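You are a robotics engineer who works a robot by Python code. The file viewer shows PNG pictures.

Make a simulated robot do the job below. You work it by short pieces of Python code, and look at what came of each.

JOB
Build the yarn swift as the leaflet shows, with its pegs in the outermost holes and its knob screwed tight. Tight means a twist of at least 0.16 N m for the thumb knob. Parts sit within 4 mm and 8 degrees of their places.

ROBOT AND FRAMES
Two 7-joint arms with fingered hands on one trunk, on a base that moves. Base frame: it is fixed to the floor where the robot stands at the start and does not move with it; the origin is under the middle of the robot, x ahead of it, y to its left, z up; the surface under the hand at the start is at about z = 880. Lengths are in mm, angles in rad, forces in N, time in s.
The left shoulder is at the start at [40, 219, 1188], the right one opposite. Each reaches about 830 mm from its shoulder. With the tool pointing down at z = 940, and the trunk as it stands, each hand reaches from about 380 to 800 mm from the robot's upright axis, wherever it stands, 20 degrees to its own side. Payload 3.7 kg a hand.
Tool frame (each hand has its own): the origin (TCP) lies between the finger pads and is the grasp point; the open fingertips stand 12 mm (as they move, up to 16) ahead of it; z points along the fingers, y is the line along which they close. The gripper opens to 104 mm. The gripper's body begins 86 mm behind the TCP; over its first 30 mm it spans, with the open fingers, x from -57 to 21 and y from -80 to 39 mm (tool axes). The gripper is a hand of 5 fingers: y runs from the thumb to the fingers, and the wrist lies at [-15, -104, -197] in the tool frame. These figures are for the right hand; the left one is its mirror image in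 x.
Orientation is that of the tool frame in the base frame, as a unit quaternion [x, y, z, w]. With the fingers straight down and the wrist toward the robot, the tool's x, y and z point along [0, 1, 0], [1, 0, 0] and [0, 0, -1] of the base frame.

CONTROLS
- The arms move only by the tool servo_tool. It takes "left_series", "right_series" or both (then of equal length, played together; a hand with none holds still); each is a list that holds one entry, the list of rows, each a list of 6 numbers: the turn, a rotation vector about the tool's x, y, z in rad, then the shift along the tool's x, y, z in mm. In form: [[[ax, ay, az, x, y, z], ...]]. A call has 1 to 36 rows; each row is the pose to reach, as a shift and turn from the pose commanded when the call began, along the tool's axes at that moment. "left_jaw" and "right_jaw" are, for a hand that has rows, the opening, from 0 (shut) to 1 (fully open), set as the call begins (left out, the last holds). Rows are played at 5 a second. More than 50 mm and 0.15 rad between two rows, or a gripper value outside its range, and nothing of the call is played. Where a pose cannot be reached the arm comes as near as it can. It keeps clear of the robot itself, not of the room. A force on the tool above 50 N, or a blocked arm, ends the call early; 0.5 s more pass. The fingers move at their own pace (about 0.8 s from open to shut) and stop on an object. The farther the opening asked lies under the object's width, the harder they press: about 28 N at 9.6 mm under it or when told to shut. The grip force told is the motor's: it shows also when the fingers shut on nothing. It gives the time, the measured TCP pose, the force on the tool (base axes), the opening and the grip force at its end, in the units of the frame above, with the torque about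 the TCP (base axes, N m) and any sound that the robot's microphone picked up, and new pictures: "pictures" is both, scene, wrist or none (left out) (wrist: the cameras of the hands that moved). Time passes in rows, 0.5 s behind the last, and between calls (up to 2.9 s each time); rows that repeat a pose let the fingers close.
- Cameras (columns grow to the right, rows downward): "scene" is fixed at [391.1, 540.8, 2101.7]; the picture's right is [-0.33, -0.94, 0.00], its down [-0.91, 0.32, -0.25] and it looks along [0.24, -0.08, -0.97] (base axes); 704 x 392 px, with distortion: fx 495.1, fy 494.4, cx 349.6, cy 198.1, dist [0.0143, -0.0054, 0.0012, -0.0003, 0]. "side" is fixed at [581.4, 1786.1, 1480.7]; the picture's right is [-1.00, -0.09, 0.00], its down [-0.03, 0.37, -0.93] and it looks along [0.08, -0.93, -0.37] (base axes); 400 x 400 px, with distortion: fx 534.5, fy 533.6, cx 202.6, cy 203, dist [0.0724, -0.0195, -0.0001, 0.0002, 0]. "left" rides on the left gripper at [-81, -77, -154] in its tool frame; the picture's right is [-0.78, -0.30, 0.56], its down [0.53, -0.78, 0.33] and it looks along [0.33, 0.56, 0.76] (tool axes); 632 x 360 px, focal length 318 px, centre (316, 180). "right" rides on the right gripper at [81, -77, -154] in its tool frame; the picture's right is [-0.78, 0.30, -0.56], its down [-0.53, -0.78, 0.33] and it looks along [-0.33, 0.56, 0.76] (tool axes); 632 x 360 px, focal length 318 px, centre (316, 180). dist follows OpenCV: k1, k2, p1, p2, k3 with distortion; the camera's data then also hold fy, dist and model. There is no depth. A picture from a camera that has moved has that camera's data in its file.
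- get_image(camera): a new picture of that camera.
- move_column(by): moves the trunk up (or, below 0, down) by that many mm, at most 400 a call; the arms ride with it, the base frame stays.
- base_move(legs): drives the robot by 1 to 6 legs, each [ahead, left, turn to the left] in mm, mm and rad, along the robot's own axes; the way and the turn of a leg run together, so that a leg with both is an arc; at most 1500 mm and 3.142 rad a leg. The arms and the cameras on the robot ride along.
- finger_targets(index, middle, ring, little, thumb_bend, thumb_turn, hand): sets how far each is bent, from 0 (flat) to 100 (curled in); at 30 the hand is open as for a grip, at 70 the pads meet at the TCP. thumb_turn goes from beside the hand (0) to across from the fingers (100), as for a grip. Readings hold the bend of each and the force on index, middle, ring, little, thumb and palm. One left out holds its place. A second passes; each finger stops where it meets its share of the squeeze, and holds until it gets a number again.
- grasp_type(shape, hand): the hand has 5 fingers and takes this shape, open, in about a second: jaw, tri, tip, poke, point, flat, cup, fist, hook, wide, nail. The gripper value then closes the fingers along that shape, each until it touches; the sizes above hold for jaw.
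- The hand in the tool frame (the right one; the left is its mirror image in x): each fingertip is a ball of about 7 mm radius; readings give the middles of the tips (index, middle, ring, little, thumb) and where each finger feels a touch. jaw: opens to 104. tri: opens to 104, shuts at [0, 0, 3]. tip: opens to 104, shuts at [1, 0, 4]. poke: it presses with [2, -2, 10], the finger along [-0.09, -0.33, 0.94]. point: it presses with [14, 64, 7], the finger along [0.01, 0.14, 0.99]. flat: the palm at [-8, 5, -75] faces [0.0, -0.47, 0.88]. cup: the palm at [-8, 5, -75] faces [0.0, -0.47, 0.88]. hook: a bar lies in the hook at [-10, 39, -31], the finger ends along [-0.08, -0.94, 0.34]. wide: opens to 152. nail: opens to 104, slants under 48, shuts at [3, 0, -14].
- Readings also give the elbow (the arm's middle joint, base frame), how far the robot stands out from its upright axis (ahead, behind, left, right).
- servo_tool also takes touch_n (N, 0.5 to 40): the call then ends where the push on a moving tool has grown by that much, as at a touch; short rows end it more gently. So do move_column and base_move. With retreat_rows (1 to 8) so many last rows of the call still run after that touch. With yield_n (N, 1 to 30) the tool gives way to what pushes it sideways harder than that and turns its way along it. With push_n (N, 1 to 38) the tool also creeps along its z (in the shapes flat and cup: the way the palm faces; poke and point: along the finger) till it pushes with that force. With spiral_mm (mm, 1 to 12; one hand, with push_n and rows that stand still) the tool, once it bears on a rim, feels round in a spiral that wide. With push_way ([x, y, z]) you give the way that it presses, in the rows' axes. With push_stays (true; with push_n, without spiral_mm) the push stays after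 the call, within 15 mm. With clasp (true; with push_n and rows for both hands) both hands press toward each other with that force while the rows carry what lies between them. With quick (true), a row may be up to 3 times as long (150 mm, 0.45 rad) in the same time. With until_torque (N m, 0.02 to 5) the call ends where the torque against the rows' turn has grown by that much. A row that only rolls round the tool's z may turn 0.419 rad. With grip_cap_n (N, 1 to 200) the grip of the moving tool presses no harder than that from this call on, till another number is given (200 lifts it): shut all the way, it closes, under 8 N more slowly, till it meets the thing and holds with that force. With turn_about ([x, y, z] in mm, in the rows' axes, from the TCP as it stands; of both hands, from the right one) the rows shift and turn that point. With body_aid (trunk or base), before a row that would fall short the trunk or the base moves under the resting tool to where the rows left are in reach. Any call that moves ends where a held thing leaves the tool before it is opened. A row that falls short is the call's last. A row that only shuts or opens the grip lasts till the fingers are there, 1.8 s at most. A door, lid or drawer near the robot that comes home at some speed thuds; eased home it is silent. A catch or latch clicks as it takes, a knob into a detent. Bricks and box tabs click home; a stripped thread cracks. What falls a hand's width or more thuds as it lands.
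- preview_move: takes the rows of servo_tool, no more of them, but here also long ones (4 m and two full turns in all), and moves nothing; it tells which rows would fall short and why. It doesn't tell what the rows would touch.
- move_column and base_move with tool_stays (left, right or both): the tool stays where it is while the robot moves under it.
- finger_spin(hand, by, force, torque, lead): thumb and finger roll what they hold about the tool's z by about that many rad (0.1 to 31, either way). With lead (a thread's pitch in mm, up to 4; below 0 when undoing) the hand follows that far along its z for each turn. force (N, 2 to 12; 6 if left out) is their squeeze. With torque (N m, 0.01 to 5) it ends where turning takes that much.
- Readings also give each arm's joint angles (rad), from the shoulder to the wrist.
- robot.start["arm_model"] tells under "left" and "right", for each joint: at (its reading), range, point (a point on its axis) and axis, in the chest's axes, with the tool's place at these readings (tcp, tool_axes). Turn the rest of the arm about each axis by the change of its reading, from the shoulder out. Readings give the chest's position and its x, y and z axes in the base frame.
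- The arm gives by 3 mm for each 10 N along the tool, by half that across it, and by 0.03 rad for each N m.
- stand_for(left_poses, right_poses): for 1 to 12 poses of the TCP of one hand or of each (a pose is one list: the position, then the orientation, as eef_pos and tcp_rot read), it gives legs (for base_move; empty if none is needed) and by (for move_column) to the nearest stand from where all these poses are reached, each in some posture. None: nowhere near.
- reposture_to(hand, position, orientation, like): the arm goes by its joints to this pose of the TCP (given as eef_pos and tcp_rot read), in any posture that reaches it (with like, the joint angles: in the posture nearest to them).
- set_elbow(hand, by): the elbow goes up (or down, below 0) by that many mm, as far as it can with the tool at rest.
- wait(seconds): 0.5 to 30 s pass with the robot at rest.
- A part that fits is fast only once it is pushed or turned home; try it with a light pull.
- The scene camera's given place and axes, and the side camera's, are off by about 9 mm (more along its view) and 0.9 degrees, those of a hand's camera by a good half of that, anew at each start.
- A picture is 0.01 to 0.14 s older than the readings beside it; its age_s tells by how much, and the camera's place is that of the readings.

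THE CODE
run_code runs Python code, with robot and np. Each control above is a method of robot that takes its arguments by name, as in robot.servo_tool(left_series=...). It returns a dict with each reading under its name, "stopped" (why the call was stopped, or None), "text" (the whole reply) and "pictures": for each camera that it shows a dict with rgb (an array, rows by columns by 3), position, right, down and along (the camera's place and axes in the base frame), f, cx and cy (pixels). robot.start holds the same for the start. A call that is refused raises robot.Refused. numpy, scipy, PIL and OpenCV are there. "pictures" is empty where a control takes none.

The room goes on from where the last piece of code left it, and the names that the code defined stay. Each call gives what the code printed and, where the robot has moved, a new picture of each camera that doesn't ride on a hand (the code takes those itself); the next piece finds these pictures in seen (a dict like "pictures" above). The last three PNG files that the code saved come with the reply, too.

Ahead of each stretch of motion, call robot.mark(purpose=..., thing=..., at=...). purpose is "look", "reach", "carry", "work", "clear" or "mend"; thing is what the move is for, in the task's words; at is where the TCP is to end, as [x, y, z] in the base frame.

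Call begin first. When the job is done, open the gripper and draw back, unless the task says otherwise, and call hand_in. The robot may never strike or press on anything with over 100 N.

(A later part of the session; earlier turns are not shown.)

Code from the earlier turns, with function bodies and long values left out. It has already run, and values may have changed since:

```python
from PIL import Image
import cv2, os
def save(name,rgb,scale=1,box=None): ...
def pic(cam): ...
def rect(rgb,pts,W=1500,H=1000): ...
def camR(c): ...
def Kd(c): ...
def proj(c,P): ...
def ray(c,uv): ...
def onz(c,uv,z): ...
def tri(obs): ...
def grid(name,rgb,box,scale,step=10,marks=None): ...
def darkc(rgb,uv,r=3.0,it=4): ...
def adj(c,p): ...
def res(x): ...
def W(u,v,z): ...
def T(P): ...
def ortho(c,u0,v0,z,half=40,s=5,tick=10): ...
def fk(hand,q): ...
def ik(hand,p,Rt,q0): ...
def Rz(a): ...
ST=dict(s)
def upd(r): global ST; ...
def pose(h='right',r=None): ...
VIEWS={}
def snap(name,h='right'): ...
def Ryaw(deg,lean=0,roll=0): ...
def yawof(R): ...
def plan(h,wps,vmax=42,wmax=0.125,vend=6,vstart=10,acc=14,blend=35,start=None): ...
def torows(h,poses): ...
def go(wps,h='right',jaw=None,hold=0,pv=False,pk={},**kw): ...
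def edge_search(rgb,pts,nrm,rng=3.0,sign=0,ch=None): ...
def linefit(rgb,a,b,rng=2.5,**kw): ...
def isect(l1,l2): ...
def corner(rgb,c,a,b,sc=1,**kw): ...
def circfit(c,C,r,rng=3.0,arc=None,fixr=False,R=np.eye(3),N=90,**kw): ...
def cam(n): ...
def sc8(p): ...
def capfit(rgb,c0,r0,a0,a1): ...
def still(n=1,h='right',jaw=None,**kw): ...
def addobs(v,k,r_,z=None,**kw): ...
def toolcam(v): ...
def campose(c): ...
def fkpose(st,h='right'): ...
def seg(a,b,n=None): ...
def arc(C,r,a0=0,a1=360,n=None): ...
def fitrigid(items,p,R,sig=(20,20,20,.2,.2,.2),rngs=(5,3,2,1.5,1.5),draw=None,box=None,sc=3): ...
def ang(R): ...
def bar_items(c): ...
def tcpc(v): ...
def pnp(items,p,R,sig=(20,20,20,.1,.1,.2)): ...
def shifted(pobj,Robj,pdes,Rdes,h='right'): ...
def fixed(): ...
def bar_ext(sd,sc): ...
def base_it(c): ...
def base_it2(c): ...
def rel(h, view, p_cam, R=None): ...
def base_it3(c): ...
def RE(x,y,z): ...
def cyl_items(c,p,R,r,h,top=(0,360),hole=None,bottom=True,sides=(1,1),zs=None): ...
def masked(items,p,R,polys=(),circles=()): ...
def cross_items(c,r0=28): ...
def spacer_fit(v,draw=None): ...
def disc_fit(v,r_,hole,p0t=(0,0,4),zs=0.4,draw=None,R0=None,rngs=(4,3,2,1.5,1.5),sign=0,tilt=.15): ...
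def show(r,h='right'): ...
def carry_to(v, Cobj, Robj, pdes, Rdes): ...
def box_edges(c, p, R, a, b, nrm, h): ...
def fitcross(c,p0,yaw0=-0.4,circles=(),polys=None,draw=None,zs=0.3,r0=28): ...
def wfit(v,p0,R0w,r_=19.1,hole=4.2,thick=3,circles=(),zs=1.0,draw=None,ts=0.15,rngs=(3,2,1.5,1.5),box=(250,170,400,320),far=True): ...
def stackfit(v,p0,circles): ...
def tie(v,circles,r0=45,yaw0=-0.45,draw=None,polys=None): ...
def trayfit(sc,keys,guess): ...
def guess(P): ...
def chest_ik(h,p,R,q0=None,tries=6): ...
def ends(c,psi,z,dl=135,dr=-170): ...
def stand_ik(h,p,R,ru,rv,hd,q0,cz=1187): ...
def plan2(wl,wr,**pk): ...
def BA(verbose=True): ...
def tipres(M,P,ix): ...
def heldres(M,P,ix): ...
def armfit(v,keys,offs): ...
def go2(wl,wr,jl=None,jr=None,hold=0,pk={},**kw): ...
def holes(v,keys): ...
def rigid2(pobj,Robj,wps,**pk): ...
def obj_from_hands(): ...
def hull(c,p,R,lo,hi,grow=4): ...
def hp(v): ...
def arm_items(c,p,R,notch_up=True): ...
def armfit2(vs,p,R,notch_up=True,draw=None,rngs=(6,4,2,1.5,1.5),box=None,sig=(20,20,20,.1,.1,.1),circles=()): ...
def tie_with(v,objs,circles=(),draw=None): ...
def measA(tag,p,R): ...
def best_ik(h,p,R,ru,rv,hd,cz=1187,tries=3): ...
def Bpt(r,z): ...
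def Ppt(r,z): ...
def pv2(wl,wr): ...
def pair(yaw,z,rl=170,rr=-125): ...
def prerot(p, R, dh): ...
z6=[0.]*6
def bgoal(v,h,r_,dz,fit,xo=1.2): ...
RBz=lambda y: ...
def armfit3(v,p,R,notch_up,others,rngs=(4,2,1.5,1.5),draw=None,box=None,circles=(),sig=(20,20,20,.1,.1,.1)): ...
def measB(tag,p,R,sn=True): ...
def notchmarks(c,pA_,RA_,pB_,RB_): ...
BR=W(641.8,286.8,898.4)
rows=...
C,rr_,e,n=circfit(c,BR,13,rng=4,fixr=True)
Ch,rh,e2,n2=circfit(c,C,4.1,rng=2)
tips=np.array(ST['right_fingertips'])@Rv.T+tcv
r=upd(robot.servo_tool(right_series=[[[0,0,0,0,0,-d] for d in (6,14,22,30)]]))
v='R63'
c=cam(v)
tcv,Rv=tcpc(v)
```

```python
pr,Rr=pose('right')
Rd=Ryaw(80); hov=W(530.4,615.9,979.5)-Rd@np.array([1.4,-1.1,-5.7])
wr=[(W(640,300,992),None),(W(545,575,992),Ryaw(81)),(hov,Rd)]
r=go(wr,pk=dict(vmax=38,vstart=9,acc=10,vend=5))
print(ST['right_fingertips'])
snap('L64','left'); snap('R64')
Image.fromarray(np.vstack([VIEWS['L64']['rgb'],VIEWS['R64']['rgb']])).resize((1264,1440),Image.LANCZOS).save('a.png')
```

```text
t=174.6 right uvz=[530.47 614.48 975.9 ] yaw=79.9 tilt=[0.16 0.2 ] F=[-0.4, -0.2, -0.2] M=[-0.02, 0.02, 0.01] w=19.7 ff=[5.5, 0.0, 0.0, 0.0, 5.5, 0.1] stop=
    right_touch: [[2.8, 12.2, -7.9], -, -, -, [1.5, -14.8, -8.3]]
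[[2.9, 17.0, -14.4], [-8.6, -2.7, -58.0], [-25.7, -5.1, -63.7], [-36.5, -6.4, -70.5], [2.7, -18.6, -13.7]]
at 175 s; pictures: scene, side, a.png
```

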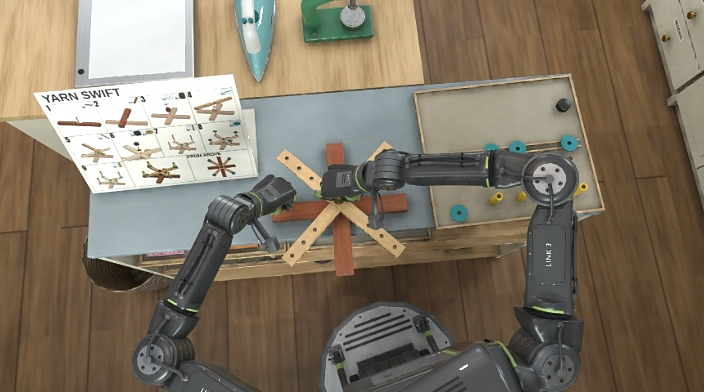

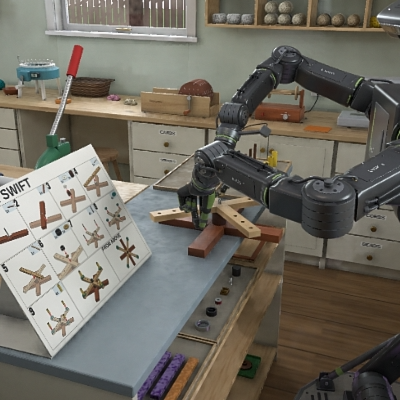

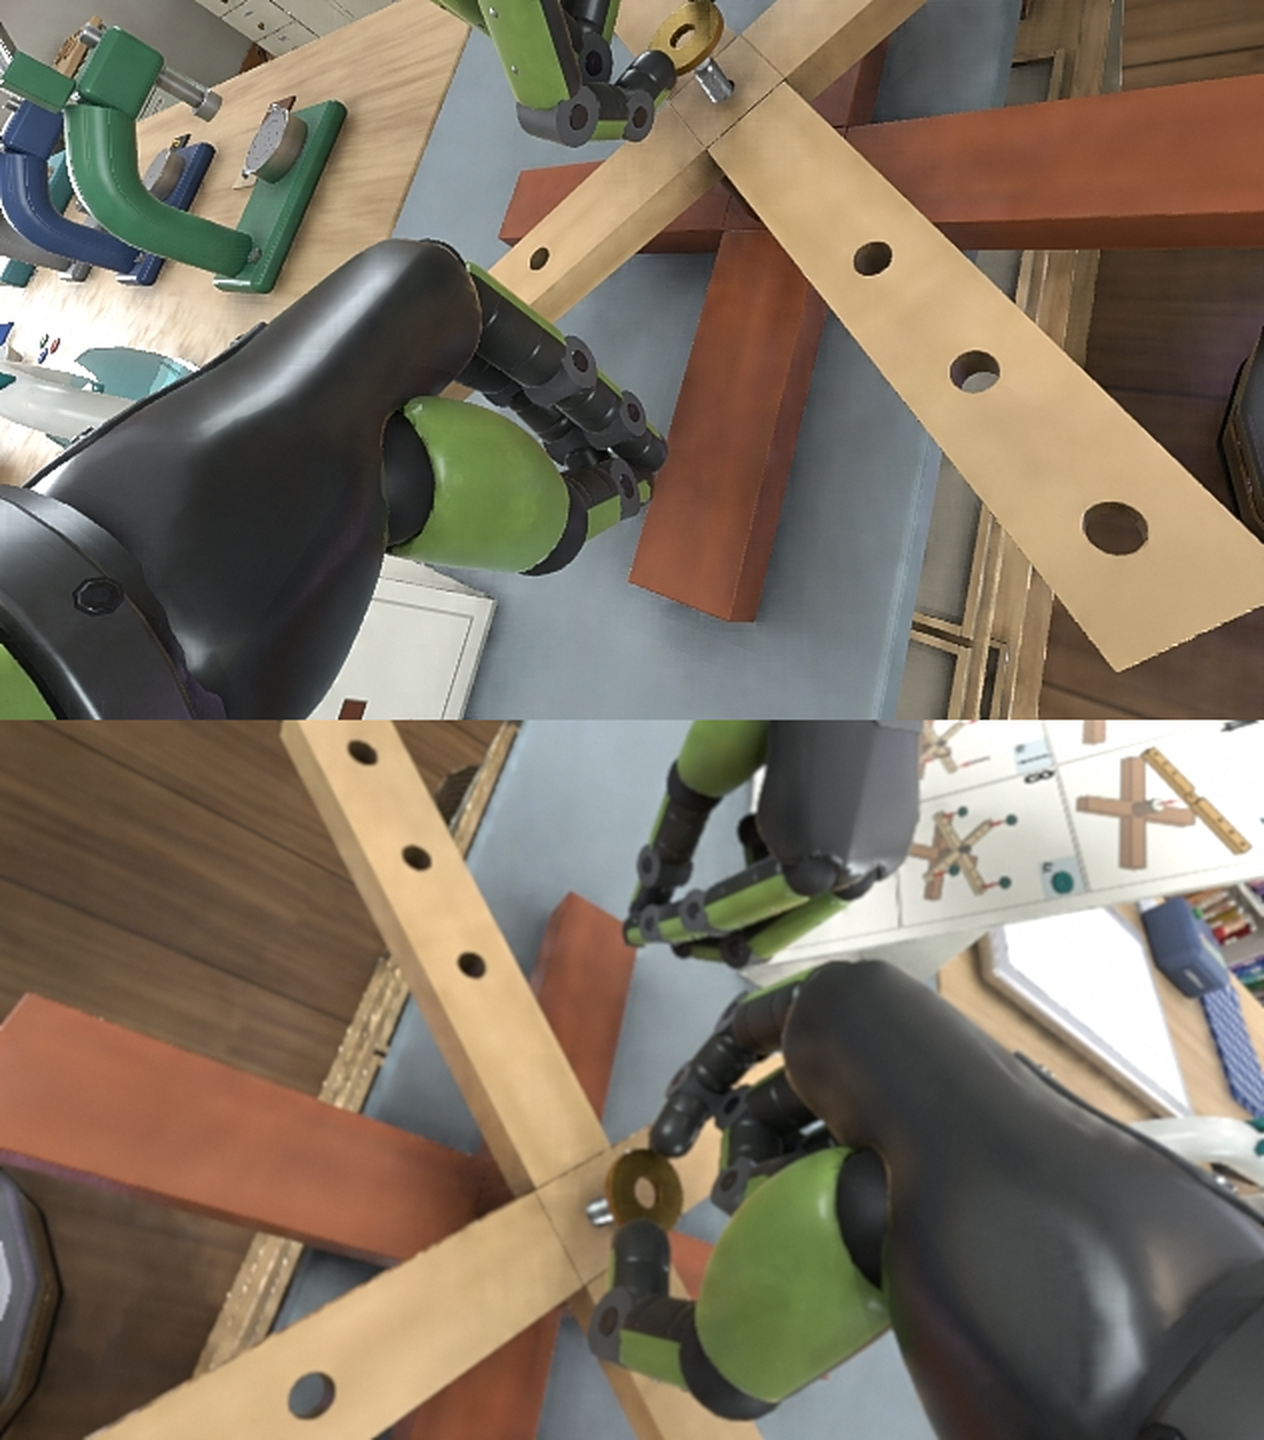

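```python
HUB=W(530.4,615.2,958); RH=RBz(44.63)
def hub_items(c,p,R):
    its=[]
    for k in range(4):
        Q=Rz(k*np.pi/2)
        for sx in (1,-1): its+=box_edges(c,p,R,Q@(16*sx,22,0),Q@(16*sx,186,0),Q@(sx,0,0),16)
        its+=box_edges(c,p,R,Q@(-13,190,0),Q@(13,190,0),Q@(0,1,0),16)
        for y in HOLES[k]: its.append((c,arc(Q@np.array((0,y,0.)),4.95 if c['hand']=='left' else 4.8,n=30)))
    return its
HOLES=[[90,130,170] for k in range(4)]
def tie_hub(v,polys=(),circles=(),draw=None,rngs=(5,3,2,1.5,1.5),apply=True,rs=.004):
    c=cam(v); its=masked(hub_items(c,HUB,RH),HUB,RH,[hp(v)]+list(polys),circles)
    p,R,sdv,er=fitrigid(its,HUB,RH,sig=(10,10,10,rs,rs,.05),rngs=rngs,draw=draw,box=(0,0,632,360),sc=2)
    print(v,'hub',T(p),ang(R),sdv[:3],er)
    if apply: VIEWS[v]['position']=VIEWS[v]['position']+(HUB-p)
    return p,R
for v in ('L60',): 
    tie_hub(v)
    c=cam(v); Cb,rb,e,n=circfit(c,W(530.3,615.9,972),3.1,rng=3); print('bolt top',T(Cb),rb)
for v in ('L59','R59'):
    tie_hub(v); c=cam(v); Cb,rb,e,n=circfit(c,W(530.3,615.9,972),3.1,rng=2); print('bolt top',T(Cb),rb)
tie_hub('L64',polys=[[(200,0),(365,0),(350,45),(300,78),(240,70)]],draw='a.png')
tie_hub('R64',polys=[[(305,0),(470,0),(470,130),(305,130)]],circles=[(322,235,26),(312,285,35)],draw='b.png')
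```

```text
L60 hub [529.18 613.3  955.31] [-0.08  0.05 44.56] [0.03 0.03 0.06] [-0.0, 0.05, -0.19, -0.04, 0.15, 0.06, 0.08, -0.16, 0.13, -0.11, 0.1, -0.09, 0.02, 0.19]
bolt top [531.16 615.2  972.  ] 2.8718346766222376
L59 hub [530.52 614.93 957.5 ] [-0.04 -0.05 44.56] [0.03 0.06 0.13] [-0.03, -0.08, -0.19, 0.02, 0.13, -0.09, -0.03, 0.05, 0.01, -0.01, -0.04, -0.07, -0.12]
bolt top [530.33 615.27 972.  ] 3.030370962109001
R59 hub [530.06 615.1  958.52] [ 0.09 -0.27 44.65] [0.05 0.04 0.14] [-0.0, -0.11, -0.01, 0.07, -0.09, -0.15, -0.23, -1.26, 0.07, -0.33, -0.24, -0.32, -0.47, -0.01, 0.1, 0.01]
bolt top [530.67 615.78 972.  ] 2.9540475462086717
L64 hub [528.54 614.49 956.04] [-0.12 -0.08 44.57] [0.04 0.04 0.06] [-0.05, 0.05, -0.15, -0.01, 0.17, 0.06, 0.12, -0.11, -0.09, 0.01, 0.19, 0.16]
R64 hub [529.76 613.86 957.52] [-0.02 -0.28 44.56] [0.06 0.05 0.14] [0.02, -0.04, 0.07, -0.3, -0.31, -0.26, -0.09, 0.04, 0.22, 0.13, -0.25, 0.51]
at 175 s; pictures: a.png, b.png
```

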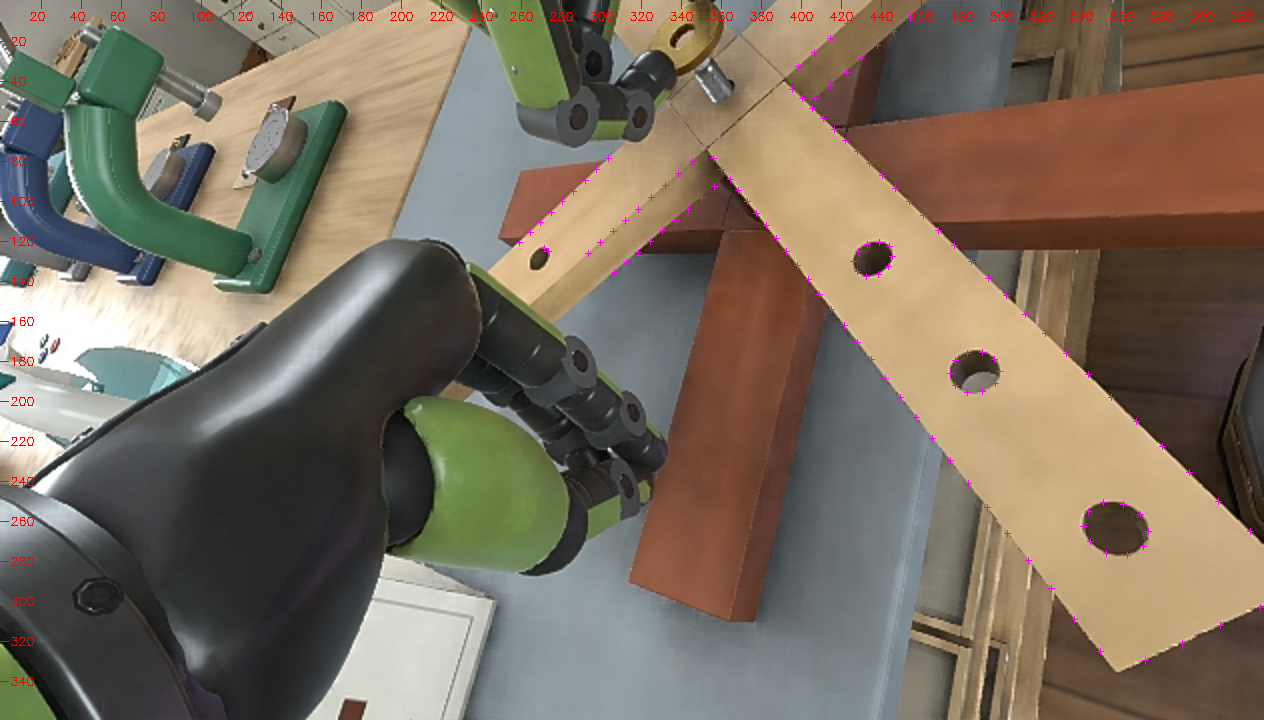

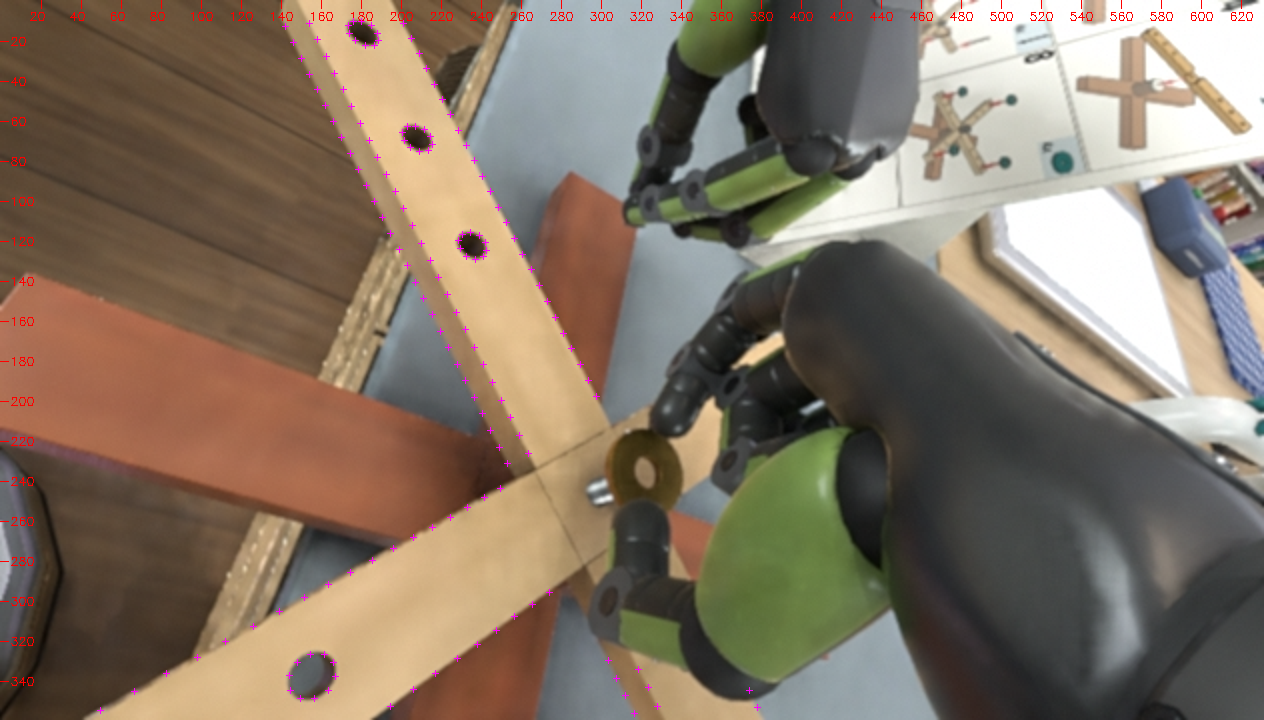

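```python
def rays(pairs):
    A=np.zeros((3,3)); b=np.zeros(3)
    for o_,p_ in pairs:
        d=(p_-o_)/np.linalg.norm(p_-o_); M=np.eye(3)-np.outer(d,d); A+=M; b+=M@o_
    return np.linalg.solve(A,b)
prs=[]
for v in ('L60','L59','R59'):
    c=cam(v); Cb,rb,e,n=circfit(c,W(530.5,615.5,972),3.0,rng=2); prs.append((c['position'],Cb))
BT=rays(prs); print('bolt top',T(BT))
def discfit(vs,p0,R0,r_,hole,thick,circ,draw=None,boxes=None,rngs=(3,2,1.5,1.5),sig=(5,5,5,.1,.1,1e-4)):
    its=[]
    for v in vs:
        c=cam(v); d=R0.T@(c['position']-p0); a=np.degrees(np.arctan2(d[1],d[0]))
        it=[(c,arc((0,0,-thick),r_,a-80,a+80,n=40)),(c,arc((0,0,0),r_,a+90,a+270,n=45)),(c,arc((0,0,0),hole,a-80,a+80,n=14))]
        its+=masked(it,p0,R0,circles=circ[v])
    p,R,sdv,er=fitrigid(its,p0,R0,sig=sig,rngs=rngs)
    print(T(p),ang(R),sdv[:5],er)
    if boxes:
        for v,f,bx in zip(vs,('a.png','b.png'),boxes):
            c=cam(v); grid(f,c['rgb'],bx,9,10,marks=np.vstack([proj(c,p+it[1][0][::2]@R.T) for it in its if np.allclose(it[0]['position'],c['position'])]+[proj(c,BT+arc((0,0,0),3,n=12)[0]),proj(c,HUB*[0,0,1]+BT*[1,1,0]+arc((0,0,0),4,n=12)[0])]))
    return p,R
tcv,Rv=tcpc('R64'); p0=tcv+Rv@[1.4,-1.1,-8.7]; print(T(p0))
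Cw,Rw=discfit(['R64','L64'],p0,np.eye(3),13,4.4,3,{'R64':[(335,207,13),(320,263,17)],'L64':[(326,36,13),(352,0,8)]},boxes=[(270,190,370,290),(300,0,400,70)])
```

```text
bolt top [530.36 615.93 972.86]
[529.77 616.87 985.24]
[529.87 616.16 985.72] [ 0.23  2.82 14.25] [0.09 0.08 0.1  0.46 0.4 ] [-0.46, -0.18, 0.5, 0.02, 0.12, 0.07]
at 175 s; pictures: a.png, b.png
```

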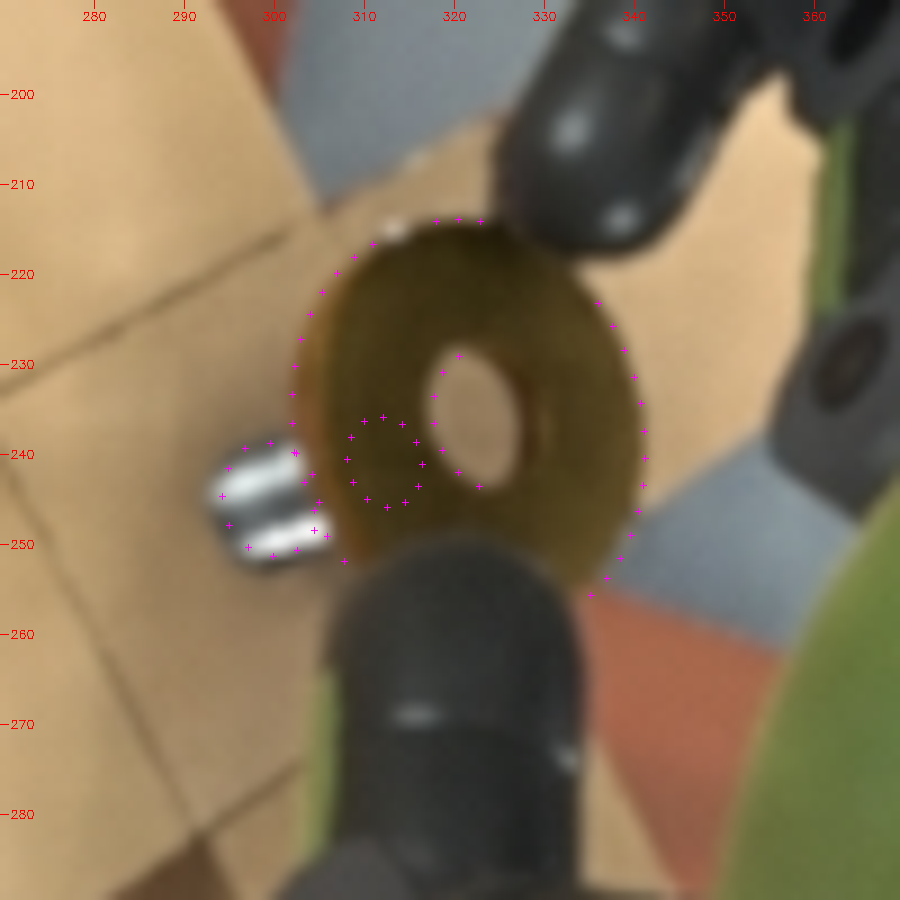

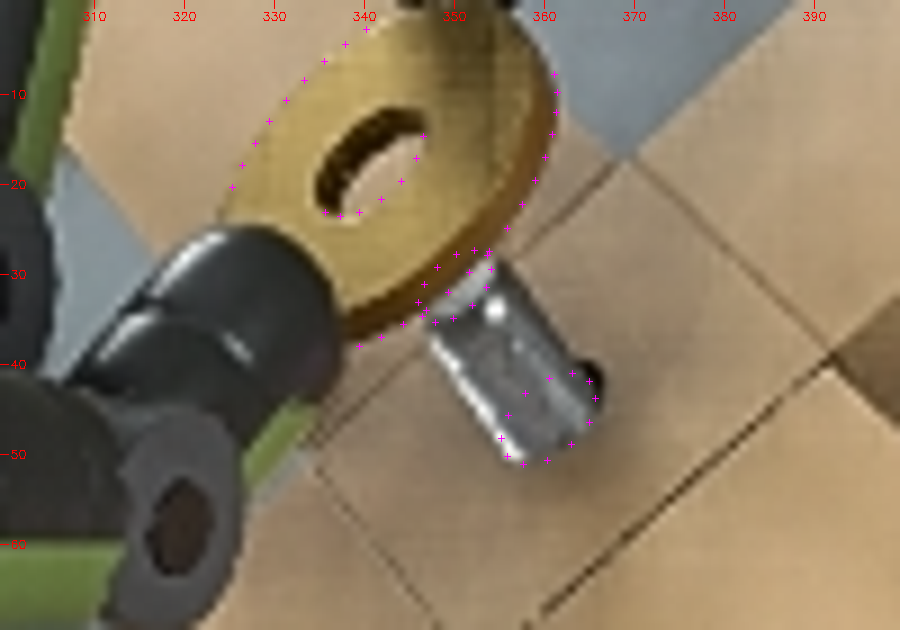

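```python
pr,Rr=pose('right'); d=W(0.5,-0.25,0)
r=go([(pr+d+[0,0,-5],None),(pr+d+[0,0,-24.5],None)],pk=dict(vmax=4,vstart=4,vend=2,acc=1,blend=1),touch_n=2)
snap('L65','left'); snap('R65')
grid('a.png',VIEWS['R65']['rgb'],(270,190,370,290),9,10); grid('b.png',VIEWS['L65']['rgb'],(300,0,400,80),9,10)
```

```text
t=176.3 right uvz=[532.51 615.41 951.9 ] yaw=79.9 tilt=[0.16 0.2 ] F=[-0.7, -0.1, 0.8] M=[-0.01, 0.01, -0.01] w=20.1 ff=[5.3, 0.1, 0.0, 0.1, 5.7, 0.1] stop=
    right_touch: [[2.3, 12.6, -8.2], -, -, -, [2.5, -14.1, -7.8]]
at 176 s; pictures: scene, side, a.png, b.png
```

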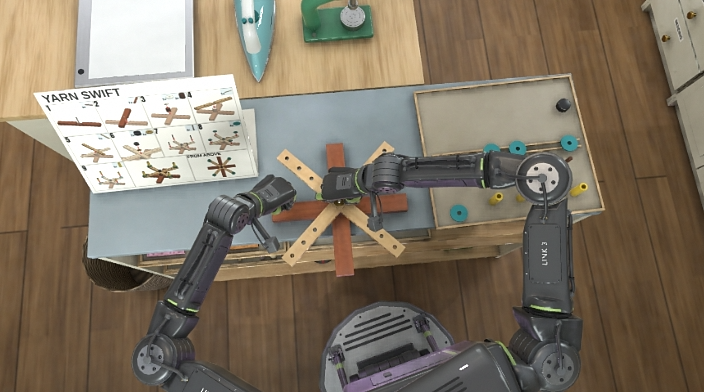

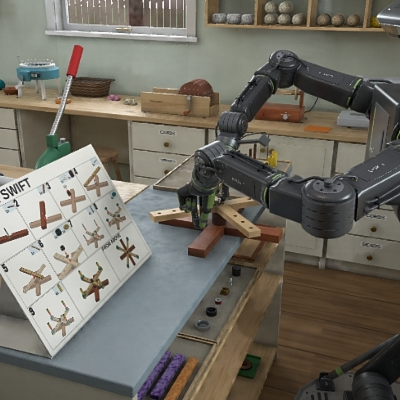

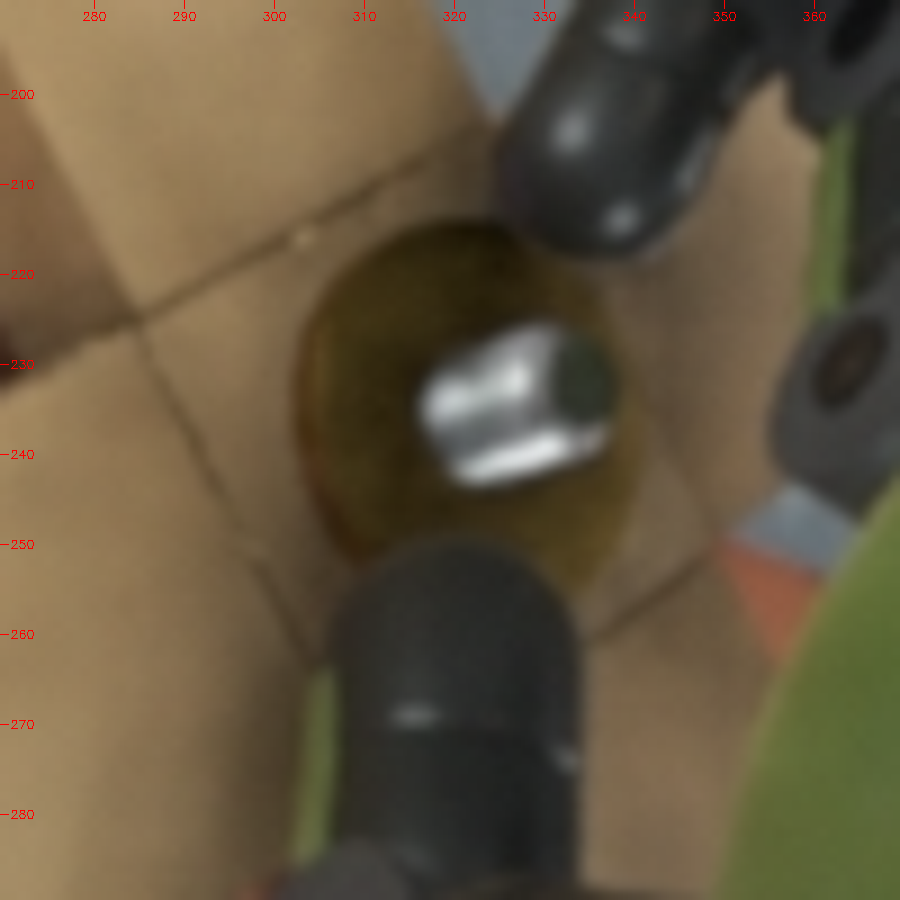

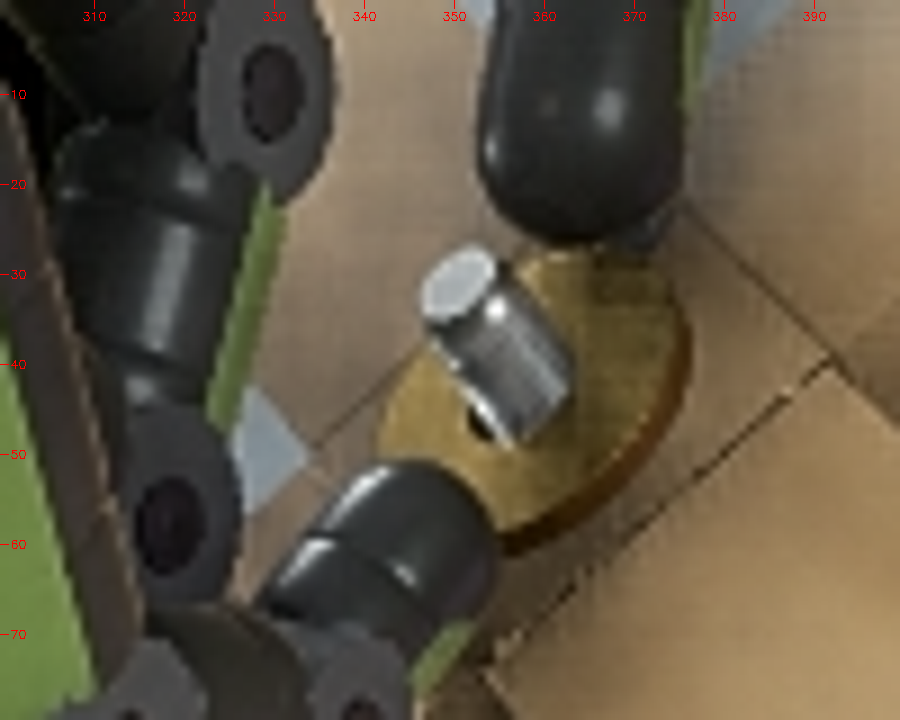

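```python
ims=[]
K0=W(754,3,900)
for v in ['R39','R40','R51','R52','R53','R54','R59','L5','L6','L7','R42','R43']:
    c=cam(v); q=proj(c,[K0])[0]; d=(K0-c['position'])@c['along']; print(v,q.round(0),round(d))
    hw=int(c['f']*32/d); im=cv2.copyMakeBorder(c['rgb'],200,200,200,200,cv2.BORDER_CONSTANT)
    x,y=int(q[0])+200,int(q[1])+200
    if 60<x<970 and 60<y<700:
        cr=im[y-hw:y+hw,x-hw:x+hw]; cr=(255*(cr/255.)**0.6).astype(np.uint8)
        ims.append(cv2.resize(cr,(360,360),interpolation=cv2.INTER_CUBIC))
    else: ims.append(np.zeros((360,360,3),np.uint8))
Image.fromarray(np.vstack([np.hstack(ims[i:i+4]) for i in (0,4,8)])).save('a.png')
```

```text
R39 [322.  95.] 370
R40 [361.  60.] 317
R51 [317. 201.] 346
R52 [369. 209.] 252
R53 [387. 203.] 237
R54 [442.  53.] 640
R59 [435.  26.] 643
L5 [ 574. -256.] 207
L6 [ 580. -101.] 284
L7 [-1463.   478.] -125
R42 [377.  46.] 300
R43 [319. 110.] 384
at 176 s; pictures: a.png
```

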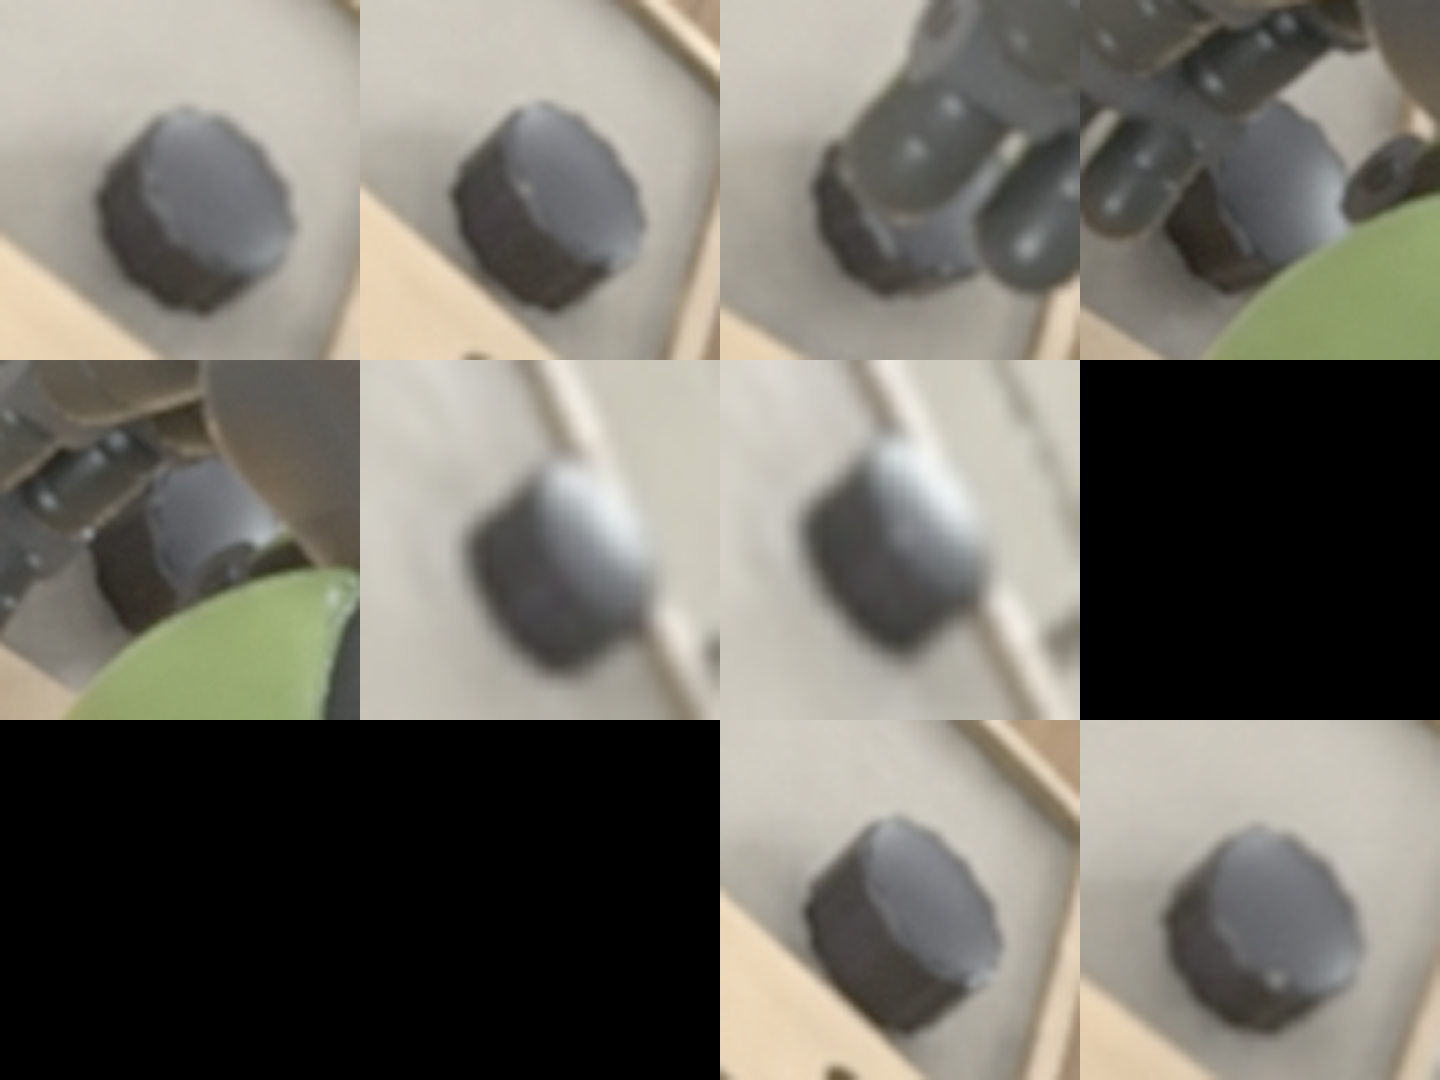

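```python
for v in ['R40','R42','R43','R39']:
    c=cam(v)
    best=None
    for h in (14,16,18,20):
        p0=W(753,2,888.5+h)
        its=cyl_items(c,p0,np.eye(3),16,h,top=(100,260),bottom=(-70,70),zs=(-2,-h+2))
        p,R,sdv,er=fitrigid(its,p0,np.eye(3),sig=(10,10,.05,1e-4,1e-4,1e-4),rngs=(6,4,2,1.5))
        print(v,h,T(p),er)
c=cam('R40'); p0=W(753,2,906.5); its=cyl_items(c,p0,np.eye(3),16,18,top=(0,360),bottom=(-70,70))
p,R,sdv,er=fitrigid(its,p0,np.eye(3),sig=(10,10,.05,1e-4,1e-4,1e-4),rngs=(6,4,2,1.5),draw='a.png',box=(325,25,400,100),sc=11); print(T(p),er)
```

```text
R40 14 [758.19  -0.47 902.51] [0.17, 1.09, 0.19, -1.17]
R40 16 [754.99  -0.19 904.5 ] [-0.02, -0.09, 0.49, -0.56]
R40 18 [751.19   0.79 906.51] [0.1, 0.32, 0.24, -0.32]
R40 20 [748.06   1.58 908.5 ] [-0.06, -0.4, 0.05, -0.11]
R42 14 [754.43   0.16 902.5 ] [1.05, -0.02, 1.03, -0.18]
R42 16 [754.68   0.32 904.51] [0.16, 0.11, 0.83, -0.46]
R42 18 [751.01   1.52 906.51] [0.03, -0.3, 0.3, -0.48]
R42 20 [747.1    2.45 908.5 ] [-0.08, -1.13, 0.08, -0.17]
R43 14 [753.94   0.08 902.51] [0.6, 0.35, 0.45, -0.31]
R43 16 [753.12   0.41 904.5 ] [-0.07, -0.11, 0.37, -0.35]
R43 18 [752.79   0.59 906.5 ] [-1.09, -0.3, 0.3, -0.42]
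R43 20 [753.04   0.42 908.5 ] [-1.18, -0.16, 0.38, -0.53]
R39 14 [754.95  -1.62 902.51] [0.61, 0.34, 0.48, -0.47]
R39 16 [754.01  -1.34 904.5 ] [-0.07, -0.1, 0.4, -0.48]
R39 18 [751.57  -0.66 906.5 ] [-0.1, -1.34, 0.22, -0.33]
R39 20 [748.99  -0.1  908.5 ] [-0.03, -1.12, 0.16, -0.07]
[750.8    0.93 906.51] [0.36, 0.06, 0.17, -0.34]
at 176 s; pictures: a.png
```

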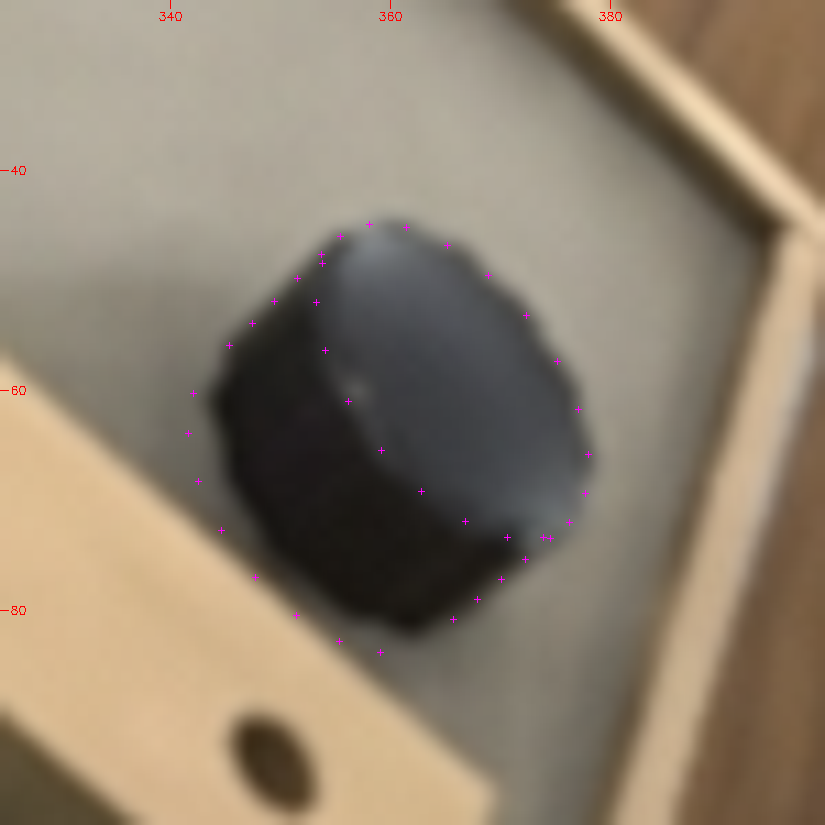

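```python
pr,Rr=pose('right')
robot.mark(purpose="clear",thing="brass washer",at=[float(x) for x in pr+[0,0,46]])
r=upd(robot.servo_tool(right_series=[[z6,z6]+[[0,0,0,0,0,-d] for d in (8,24,46)]],right_jaw=0.33)); show(r)
snap('L66','left'); snap('R66')
robot.mark(purpose="reach",thing="thumb knob",at=[float(x) for x in W(753,0,902)])
r=upd(robot.grasp_type(shape='tip',hand='right'))
wr=[(W(690,240,1005),Ryaw(25)),(W(750,8,975),Ryaw(-5)),(W(753,0,930),Ryaw(-5))]
t=go(wr,pv=True,pk=dict(vmax=48))['text']
if t.startswith('every row'):
    r=go(wr,jaw=0.44,pk=dict(vmax=48)); snap('R67'); print(ST['right_fingertips'],ST['right_joint angles'])
    Image.fromarray(VIEWS['R67']['rgb']).resize((1264,720),Image.LANCZOS).save('a.png')
grid('b.png',VIEWS['L66']['rgb'],(300,0,400,80),9,10)
```

```text
t=178.4 right uvz=[531.58 615.79 997.7 ] yaw=79.9 tilt=[0.05 0.22] F=[0.2, 0.8, -0.5] M=[-0.01, 0.03, -0.02] w=34.3 ff=[0.0, 0.0, 0.1, 0.0, 0.0, 0.0] stop=
18 every row is in reach
right fingertips at the last pose, as now bent (base frame): [[786.0, -204.0, 926.0], [725.0, -193.0, 976.0], [716.0, -207.0, 983.0], [711.0, -218.0, 990.0], [674.0, -165.0, 927.0]]
t=184.5 right uvz=[754.09   1.67 929.3 ] yaw=-4.9 tilt=[-0.32  0.05] F=[-0.1, -0.9, 0.5] M=[0.03, 0.01, 0.03] w=45.5 ff=[0.0, 0.0, 0.0, 0.2, 0.0, 0.0] stop=
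[[-0.2, 29.7, 4.0], [-8.7, -3.9, -46.6], [-24.8, -7.3, -55.2], [-36.9, -7.9, -62.4], [0.1, -31.7, 2.9]] [1.695, 1.141, -2.059, 0.852, 1.873, -0.674, -0.014]
at 185 s; pictures: scene, side, a.png, b.png
```

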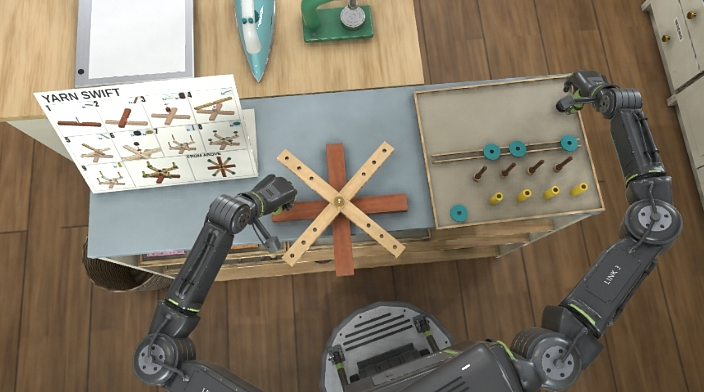

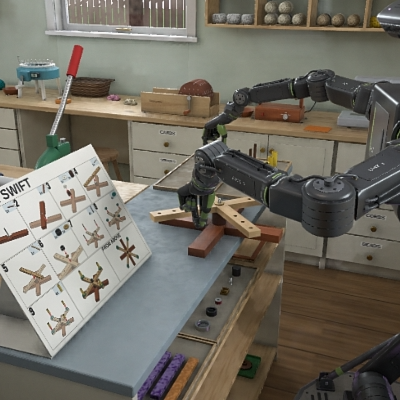

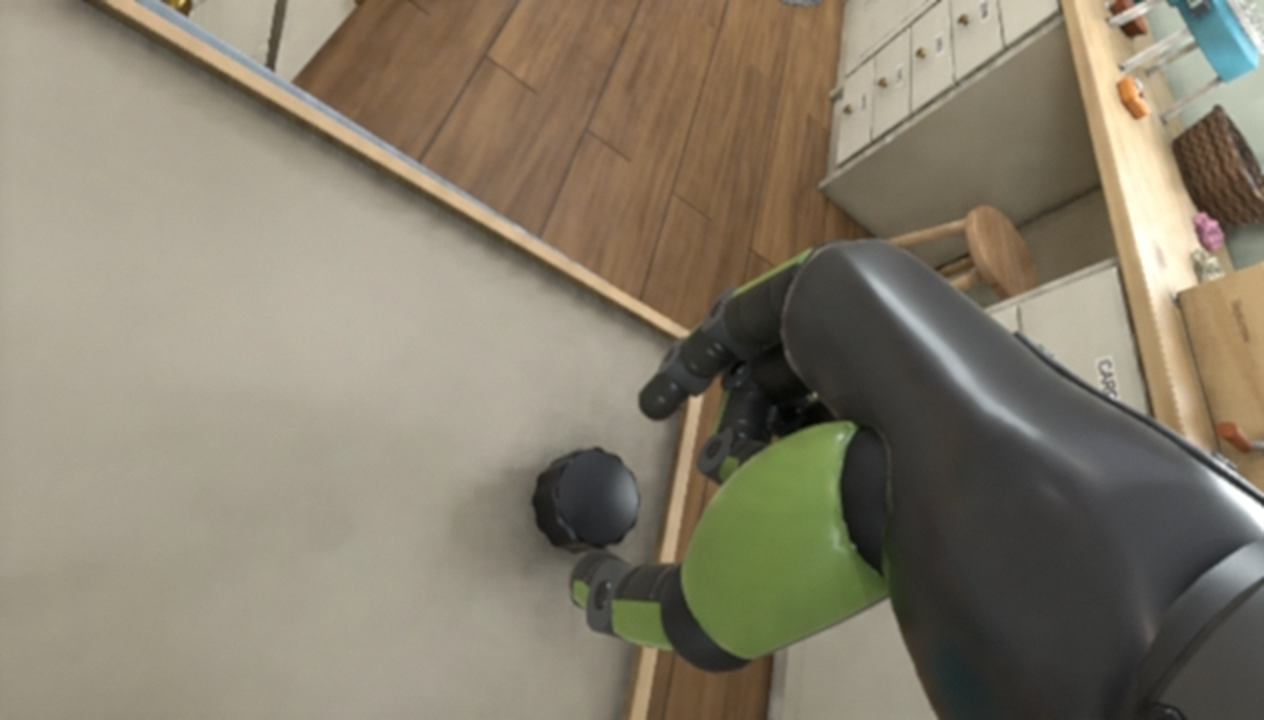

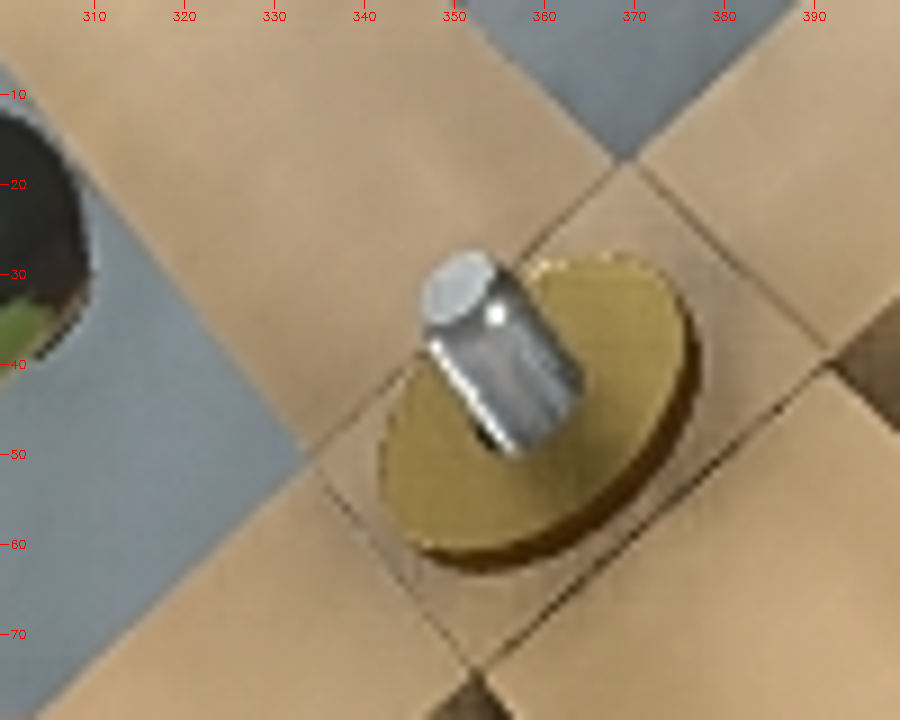

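```python
v='R67'; c=cam(v); tcv,Rv=tcpc(v); print(T(tcv))
for r_ in (16,16.5,17):
  for h in (13,14,15,16):
    p0=W(753,0,904.5)
    its=masked(cyl_items(c,p0,np.eye(3),r_,h,top=(95,265),bottom=(-70,70),zs=(-2,-h+2)),p0,np.eye(3),circles=[(303,293,19)])
    p,R,sdv,er=fitrigid(its,p0,np.eye(3),sig=(10,10,.05,1e-4,1e-4,1e-4),rngs=(6,4,2,1.5))
    print(r_,h,T(p),er,Rv.T@(p-tcv))
g=(255*(c['rgb']/255.)**0.6).astype(np.uint8)
grid('a.png',g,(255,210,335,290),12,10)
```

```text
[755.09   0.98 929.12]
16 13 [753.42  -0.13 904.51] [0.61, 0.31, 0.34, -0.26] [-1.25 -1.65 24.61]
16 14 [753.59  -0.39 904.51] [0.43, 0.13, 0.43, -0.34] [-1.49 -1.45 24.61]
16 15 [753.74  -0.73 904.51] [0.31, -0.08, 0.65, -0.28] [-1.82 -1.27 24.61]
16 16 [753.93  -1.1  904.5 ] [0.2, -0.16, 0.84, -0.35] [-2.17 -1.06 24.61]
16.5 13 [753.45  -0.51 904.5 ] [-0.04, -0.14, -0.04, 0.85] [-1.62 -1.58 24.62]
16.5 14 [753.7   -0.81 904.5 ] [-0.17, -0.27, 0.03, 0.69] [-1.9  -1.31 24.62]
16.5 15 [753.97  -1.14 904.49] [-0.34, -0.34, 0.07, 0.58] [-2.2  -1.01 24.62]
16.5 16 [754.27  -1.42 904.49] [-0.66, -0.32, 0.08, 0.31] [-2.45 -0.69 24.63]
17 13 [753.31  -1.07 904.49] [-0.63, -0.19, -0.07] [-2.19 -1.67 24.62]
17 14 [753.55  -1.36 904.49] [-0.78, -0.33, 0.02] [-2.46 -1.41 24.63]
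17 15 [753.94  -1.7  904.49] [-0.99, -0.38, -0.02, None] [-2.77 -0.99 24.63]
17 16 [754.41  -2.18 904.5 ] [-1.19, -0.17, 0.01, None] [-3.21 -0.49 24.62]
at 185 s; pictures: a.png
```

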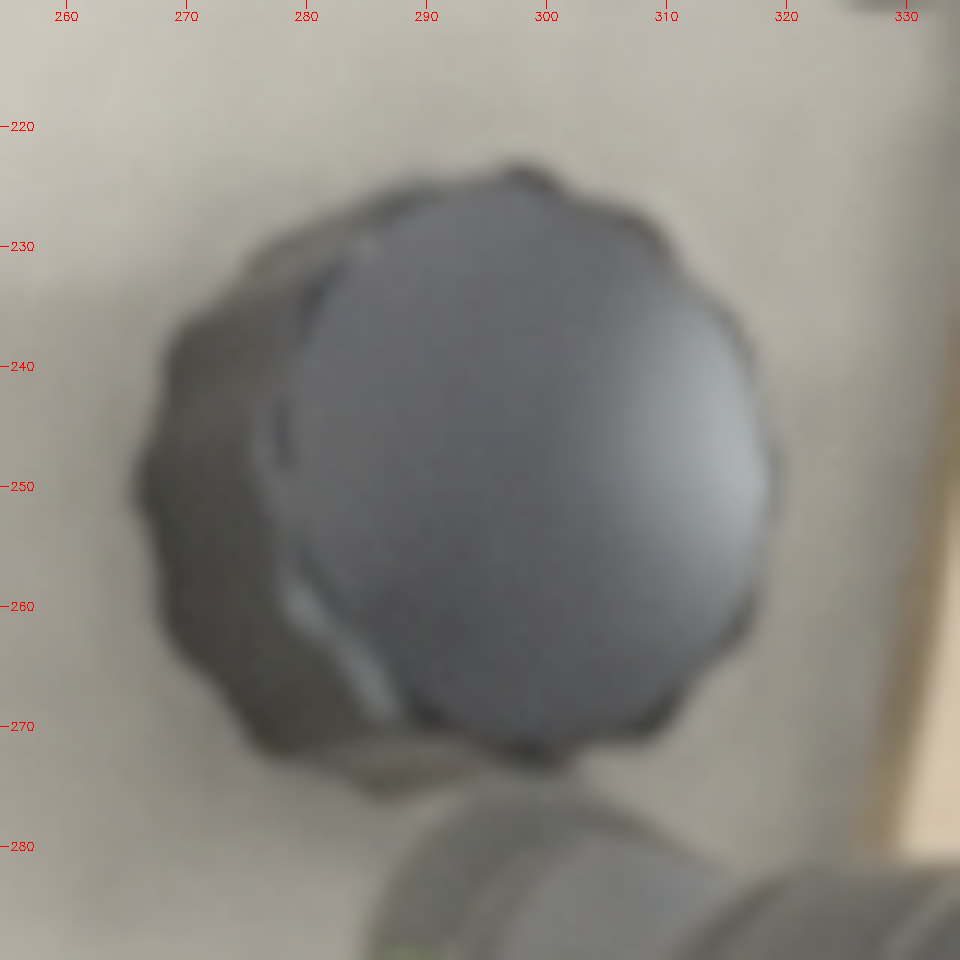

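```python
rows=[[0,0,0,-1.2*min(1,d/10),-0.5*min(1,d/10),d] for d in (5,10,15,20,24,27.3)]
r=upd(robot.servo_tool(right_series=[rows],touch_n=2.5)); show(r)
snap('R68')
r=upd(robot.servo_tool(right_series=[[z6]],right_jaw=0,grip_cap_n=10)); show(r); print(ST['right_fingertips'])
snap('R69')
def knobfit(v,p0,R0,circles,h=14,r_=16.4,sig=(5,5,1.5,1e-4,1e-4,1e-4)):
    c=cam(v); tcv,Rv=tcpc(v)
    its=masked(cyl_items(c,p0,R0,r_,h,top=(95,265),bottom=(-70,70),zs=(-2,-h+2)),p0,R0,circles=circles)
    p,R,sdv,er=fitrigid(its,p0,R0,sig=sig,rngs=(4,3,2,1.5)); print(v,T(p),ang(R),er,'tool',Rv.T@(p-tcv)); return p,R
for v in ('R68','R69'):
    tcv,Rv=tcpc(v); q=proj(cam(v),np.array(VIEWS[v]['st']['right_fingertips'])@Rv.T+tcv)
    knobfit(v,tcv+Rv@[0,-1,-3],np.eye(3),[(q[0,0],q[0,1],13),(q[4,0],q[4,1],19)])
G=lambda v:(255*(VIEWS[v]['rgb']/255.)**0.6).astype(np.uint8)
grid('a.png',G('R68'),(265,180,375,300),8,10); grid('b.png',G('R69'),(265,180,375,300),8,10)
```

```text
t=186.1 right uvz=[754.12   1.16 902.1 ] yaw=-4.9 tilt=[-0.23  0.12] F=[0.1, -0.3, -0.5] M=[0.01, 0.02, 0.02] w=45.5 ff=[0.1, 0.0, 0.0, 0.0, 0.0, 0.0] stop=
t=187.6 right uvz=[753.83   1.08 902.  ] yaw=-4.9 tilt=[0.03 0.16] F=[-0.15, -0.22, -0.04] M=[-0.02, -0.02, 0.01] w=29.1 ff=[8.7, 0.1, 0.1, 0.0, 8.7, 0.0] stop=
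    right_touch: [[1.1, 17.2, 4.0], -, -, -, [-1.1, -15.4, 1.7]]
[[1.0, 22.1, 4.2], [-7.4, -2.8, -51.6], [-24.6, -7.0, -59.7], [-35.6, -7.3, -65.9], [-0.1, -21.1, 3.2]]
R68 [753.78   1.38 905.16] [ 0.   -0.   14.25] [-0.06, -0.28, 0.15, 0.05] tool [-1.07 -0.51 -2.62]
R69 [753.51   1.23 904.81] [ 0.   -0.   14.25] [-0.14, -0.21, 0.21] tool [-1.16 -0.48 -2.41]
at 188 s; pictures: scene, side, a.png, b.png
```

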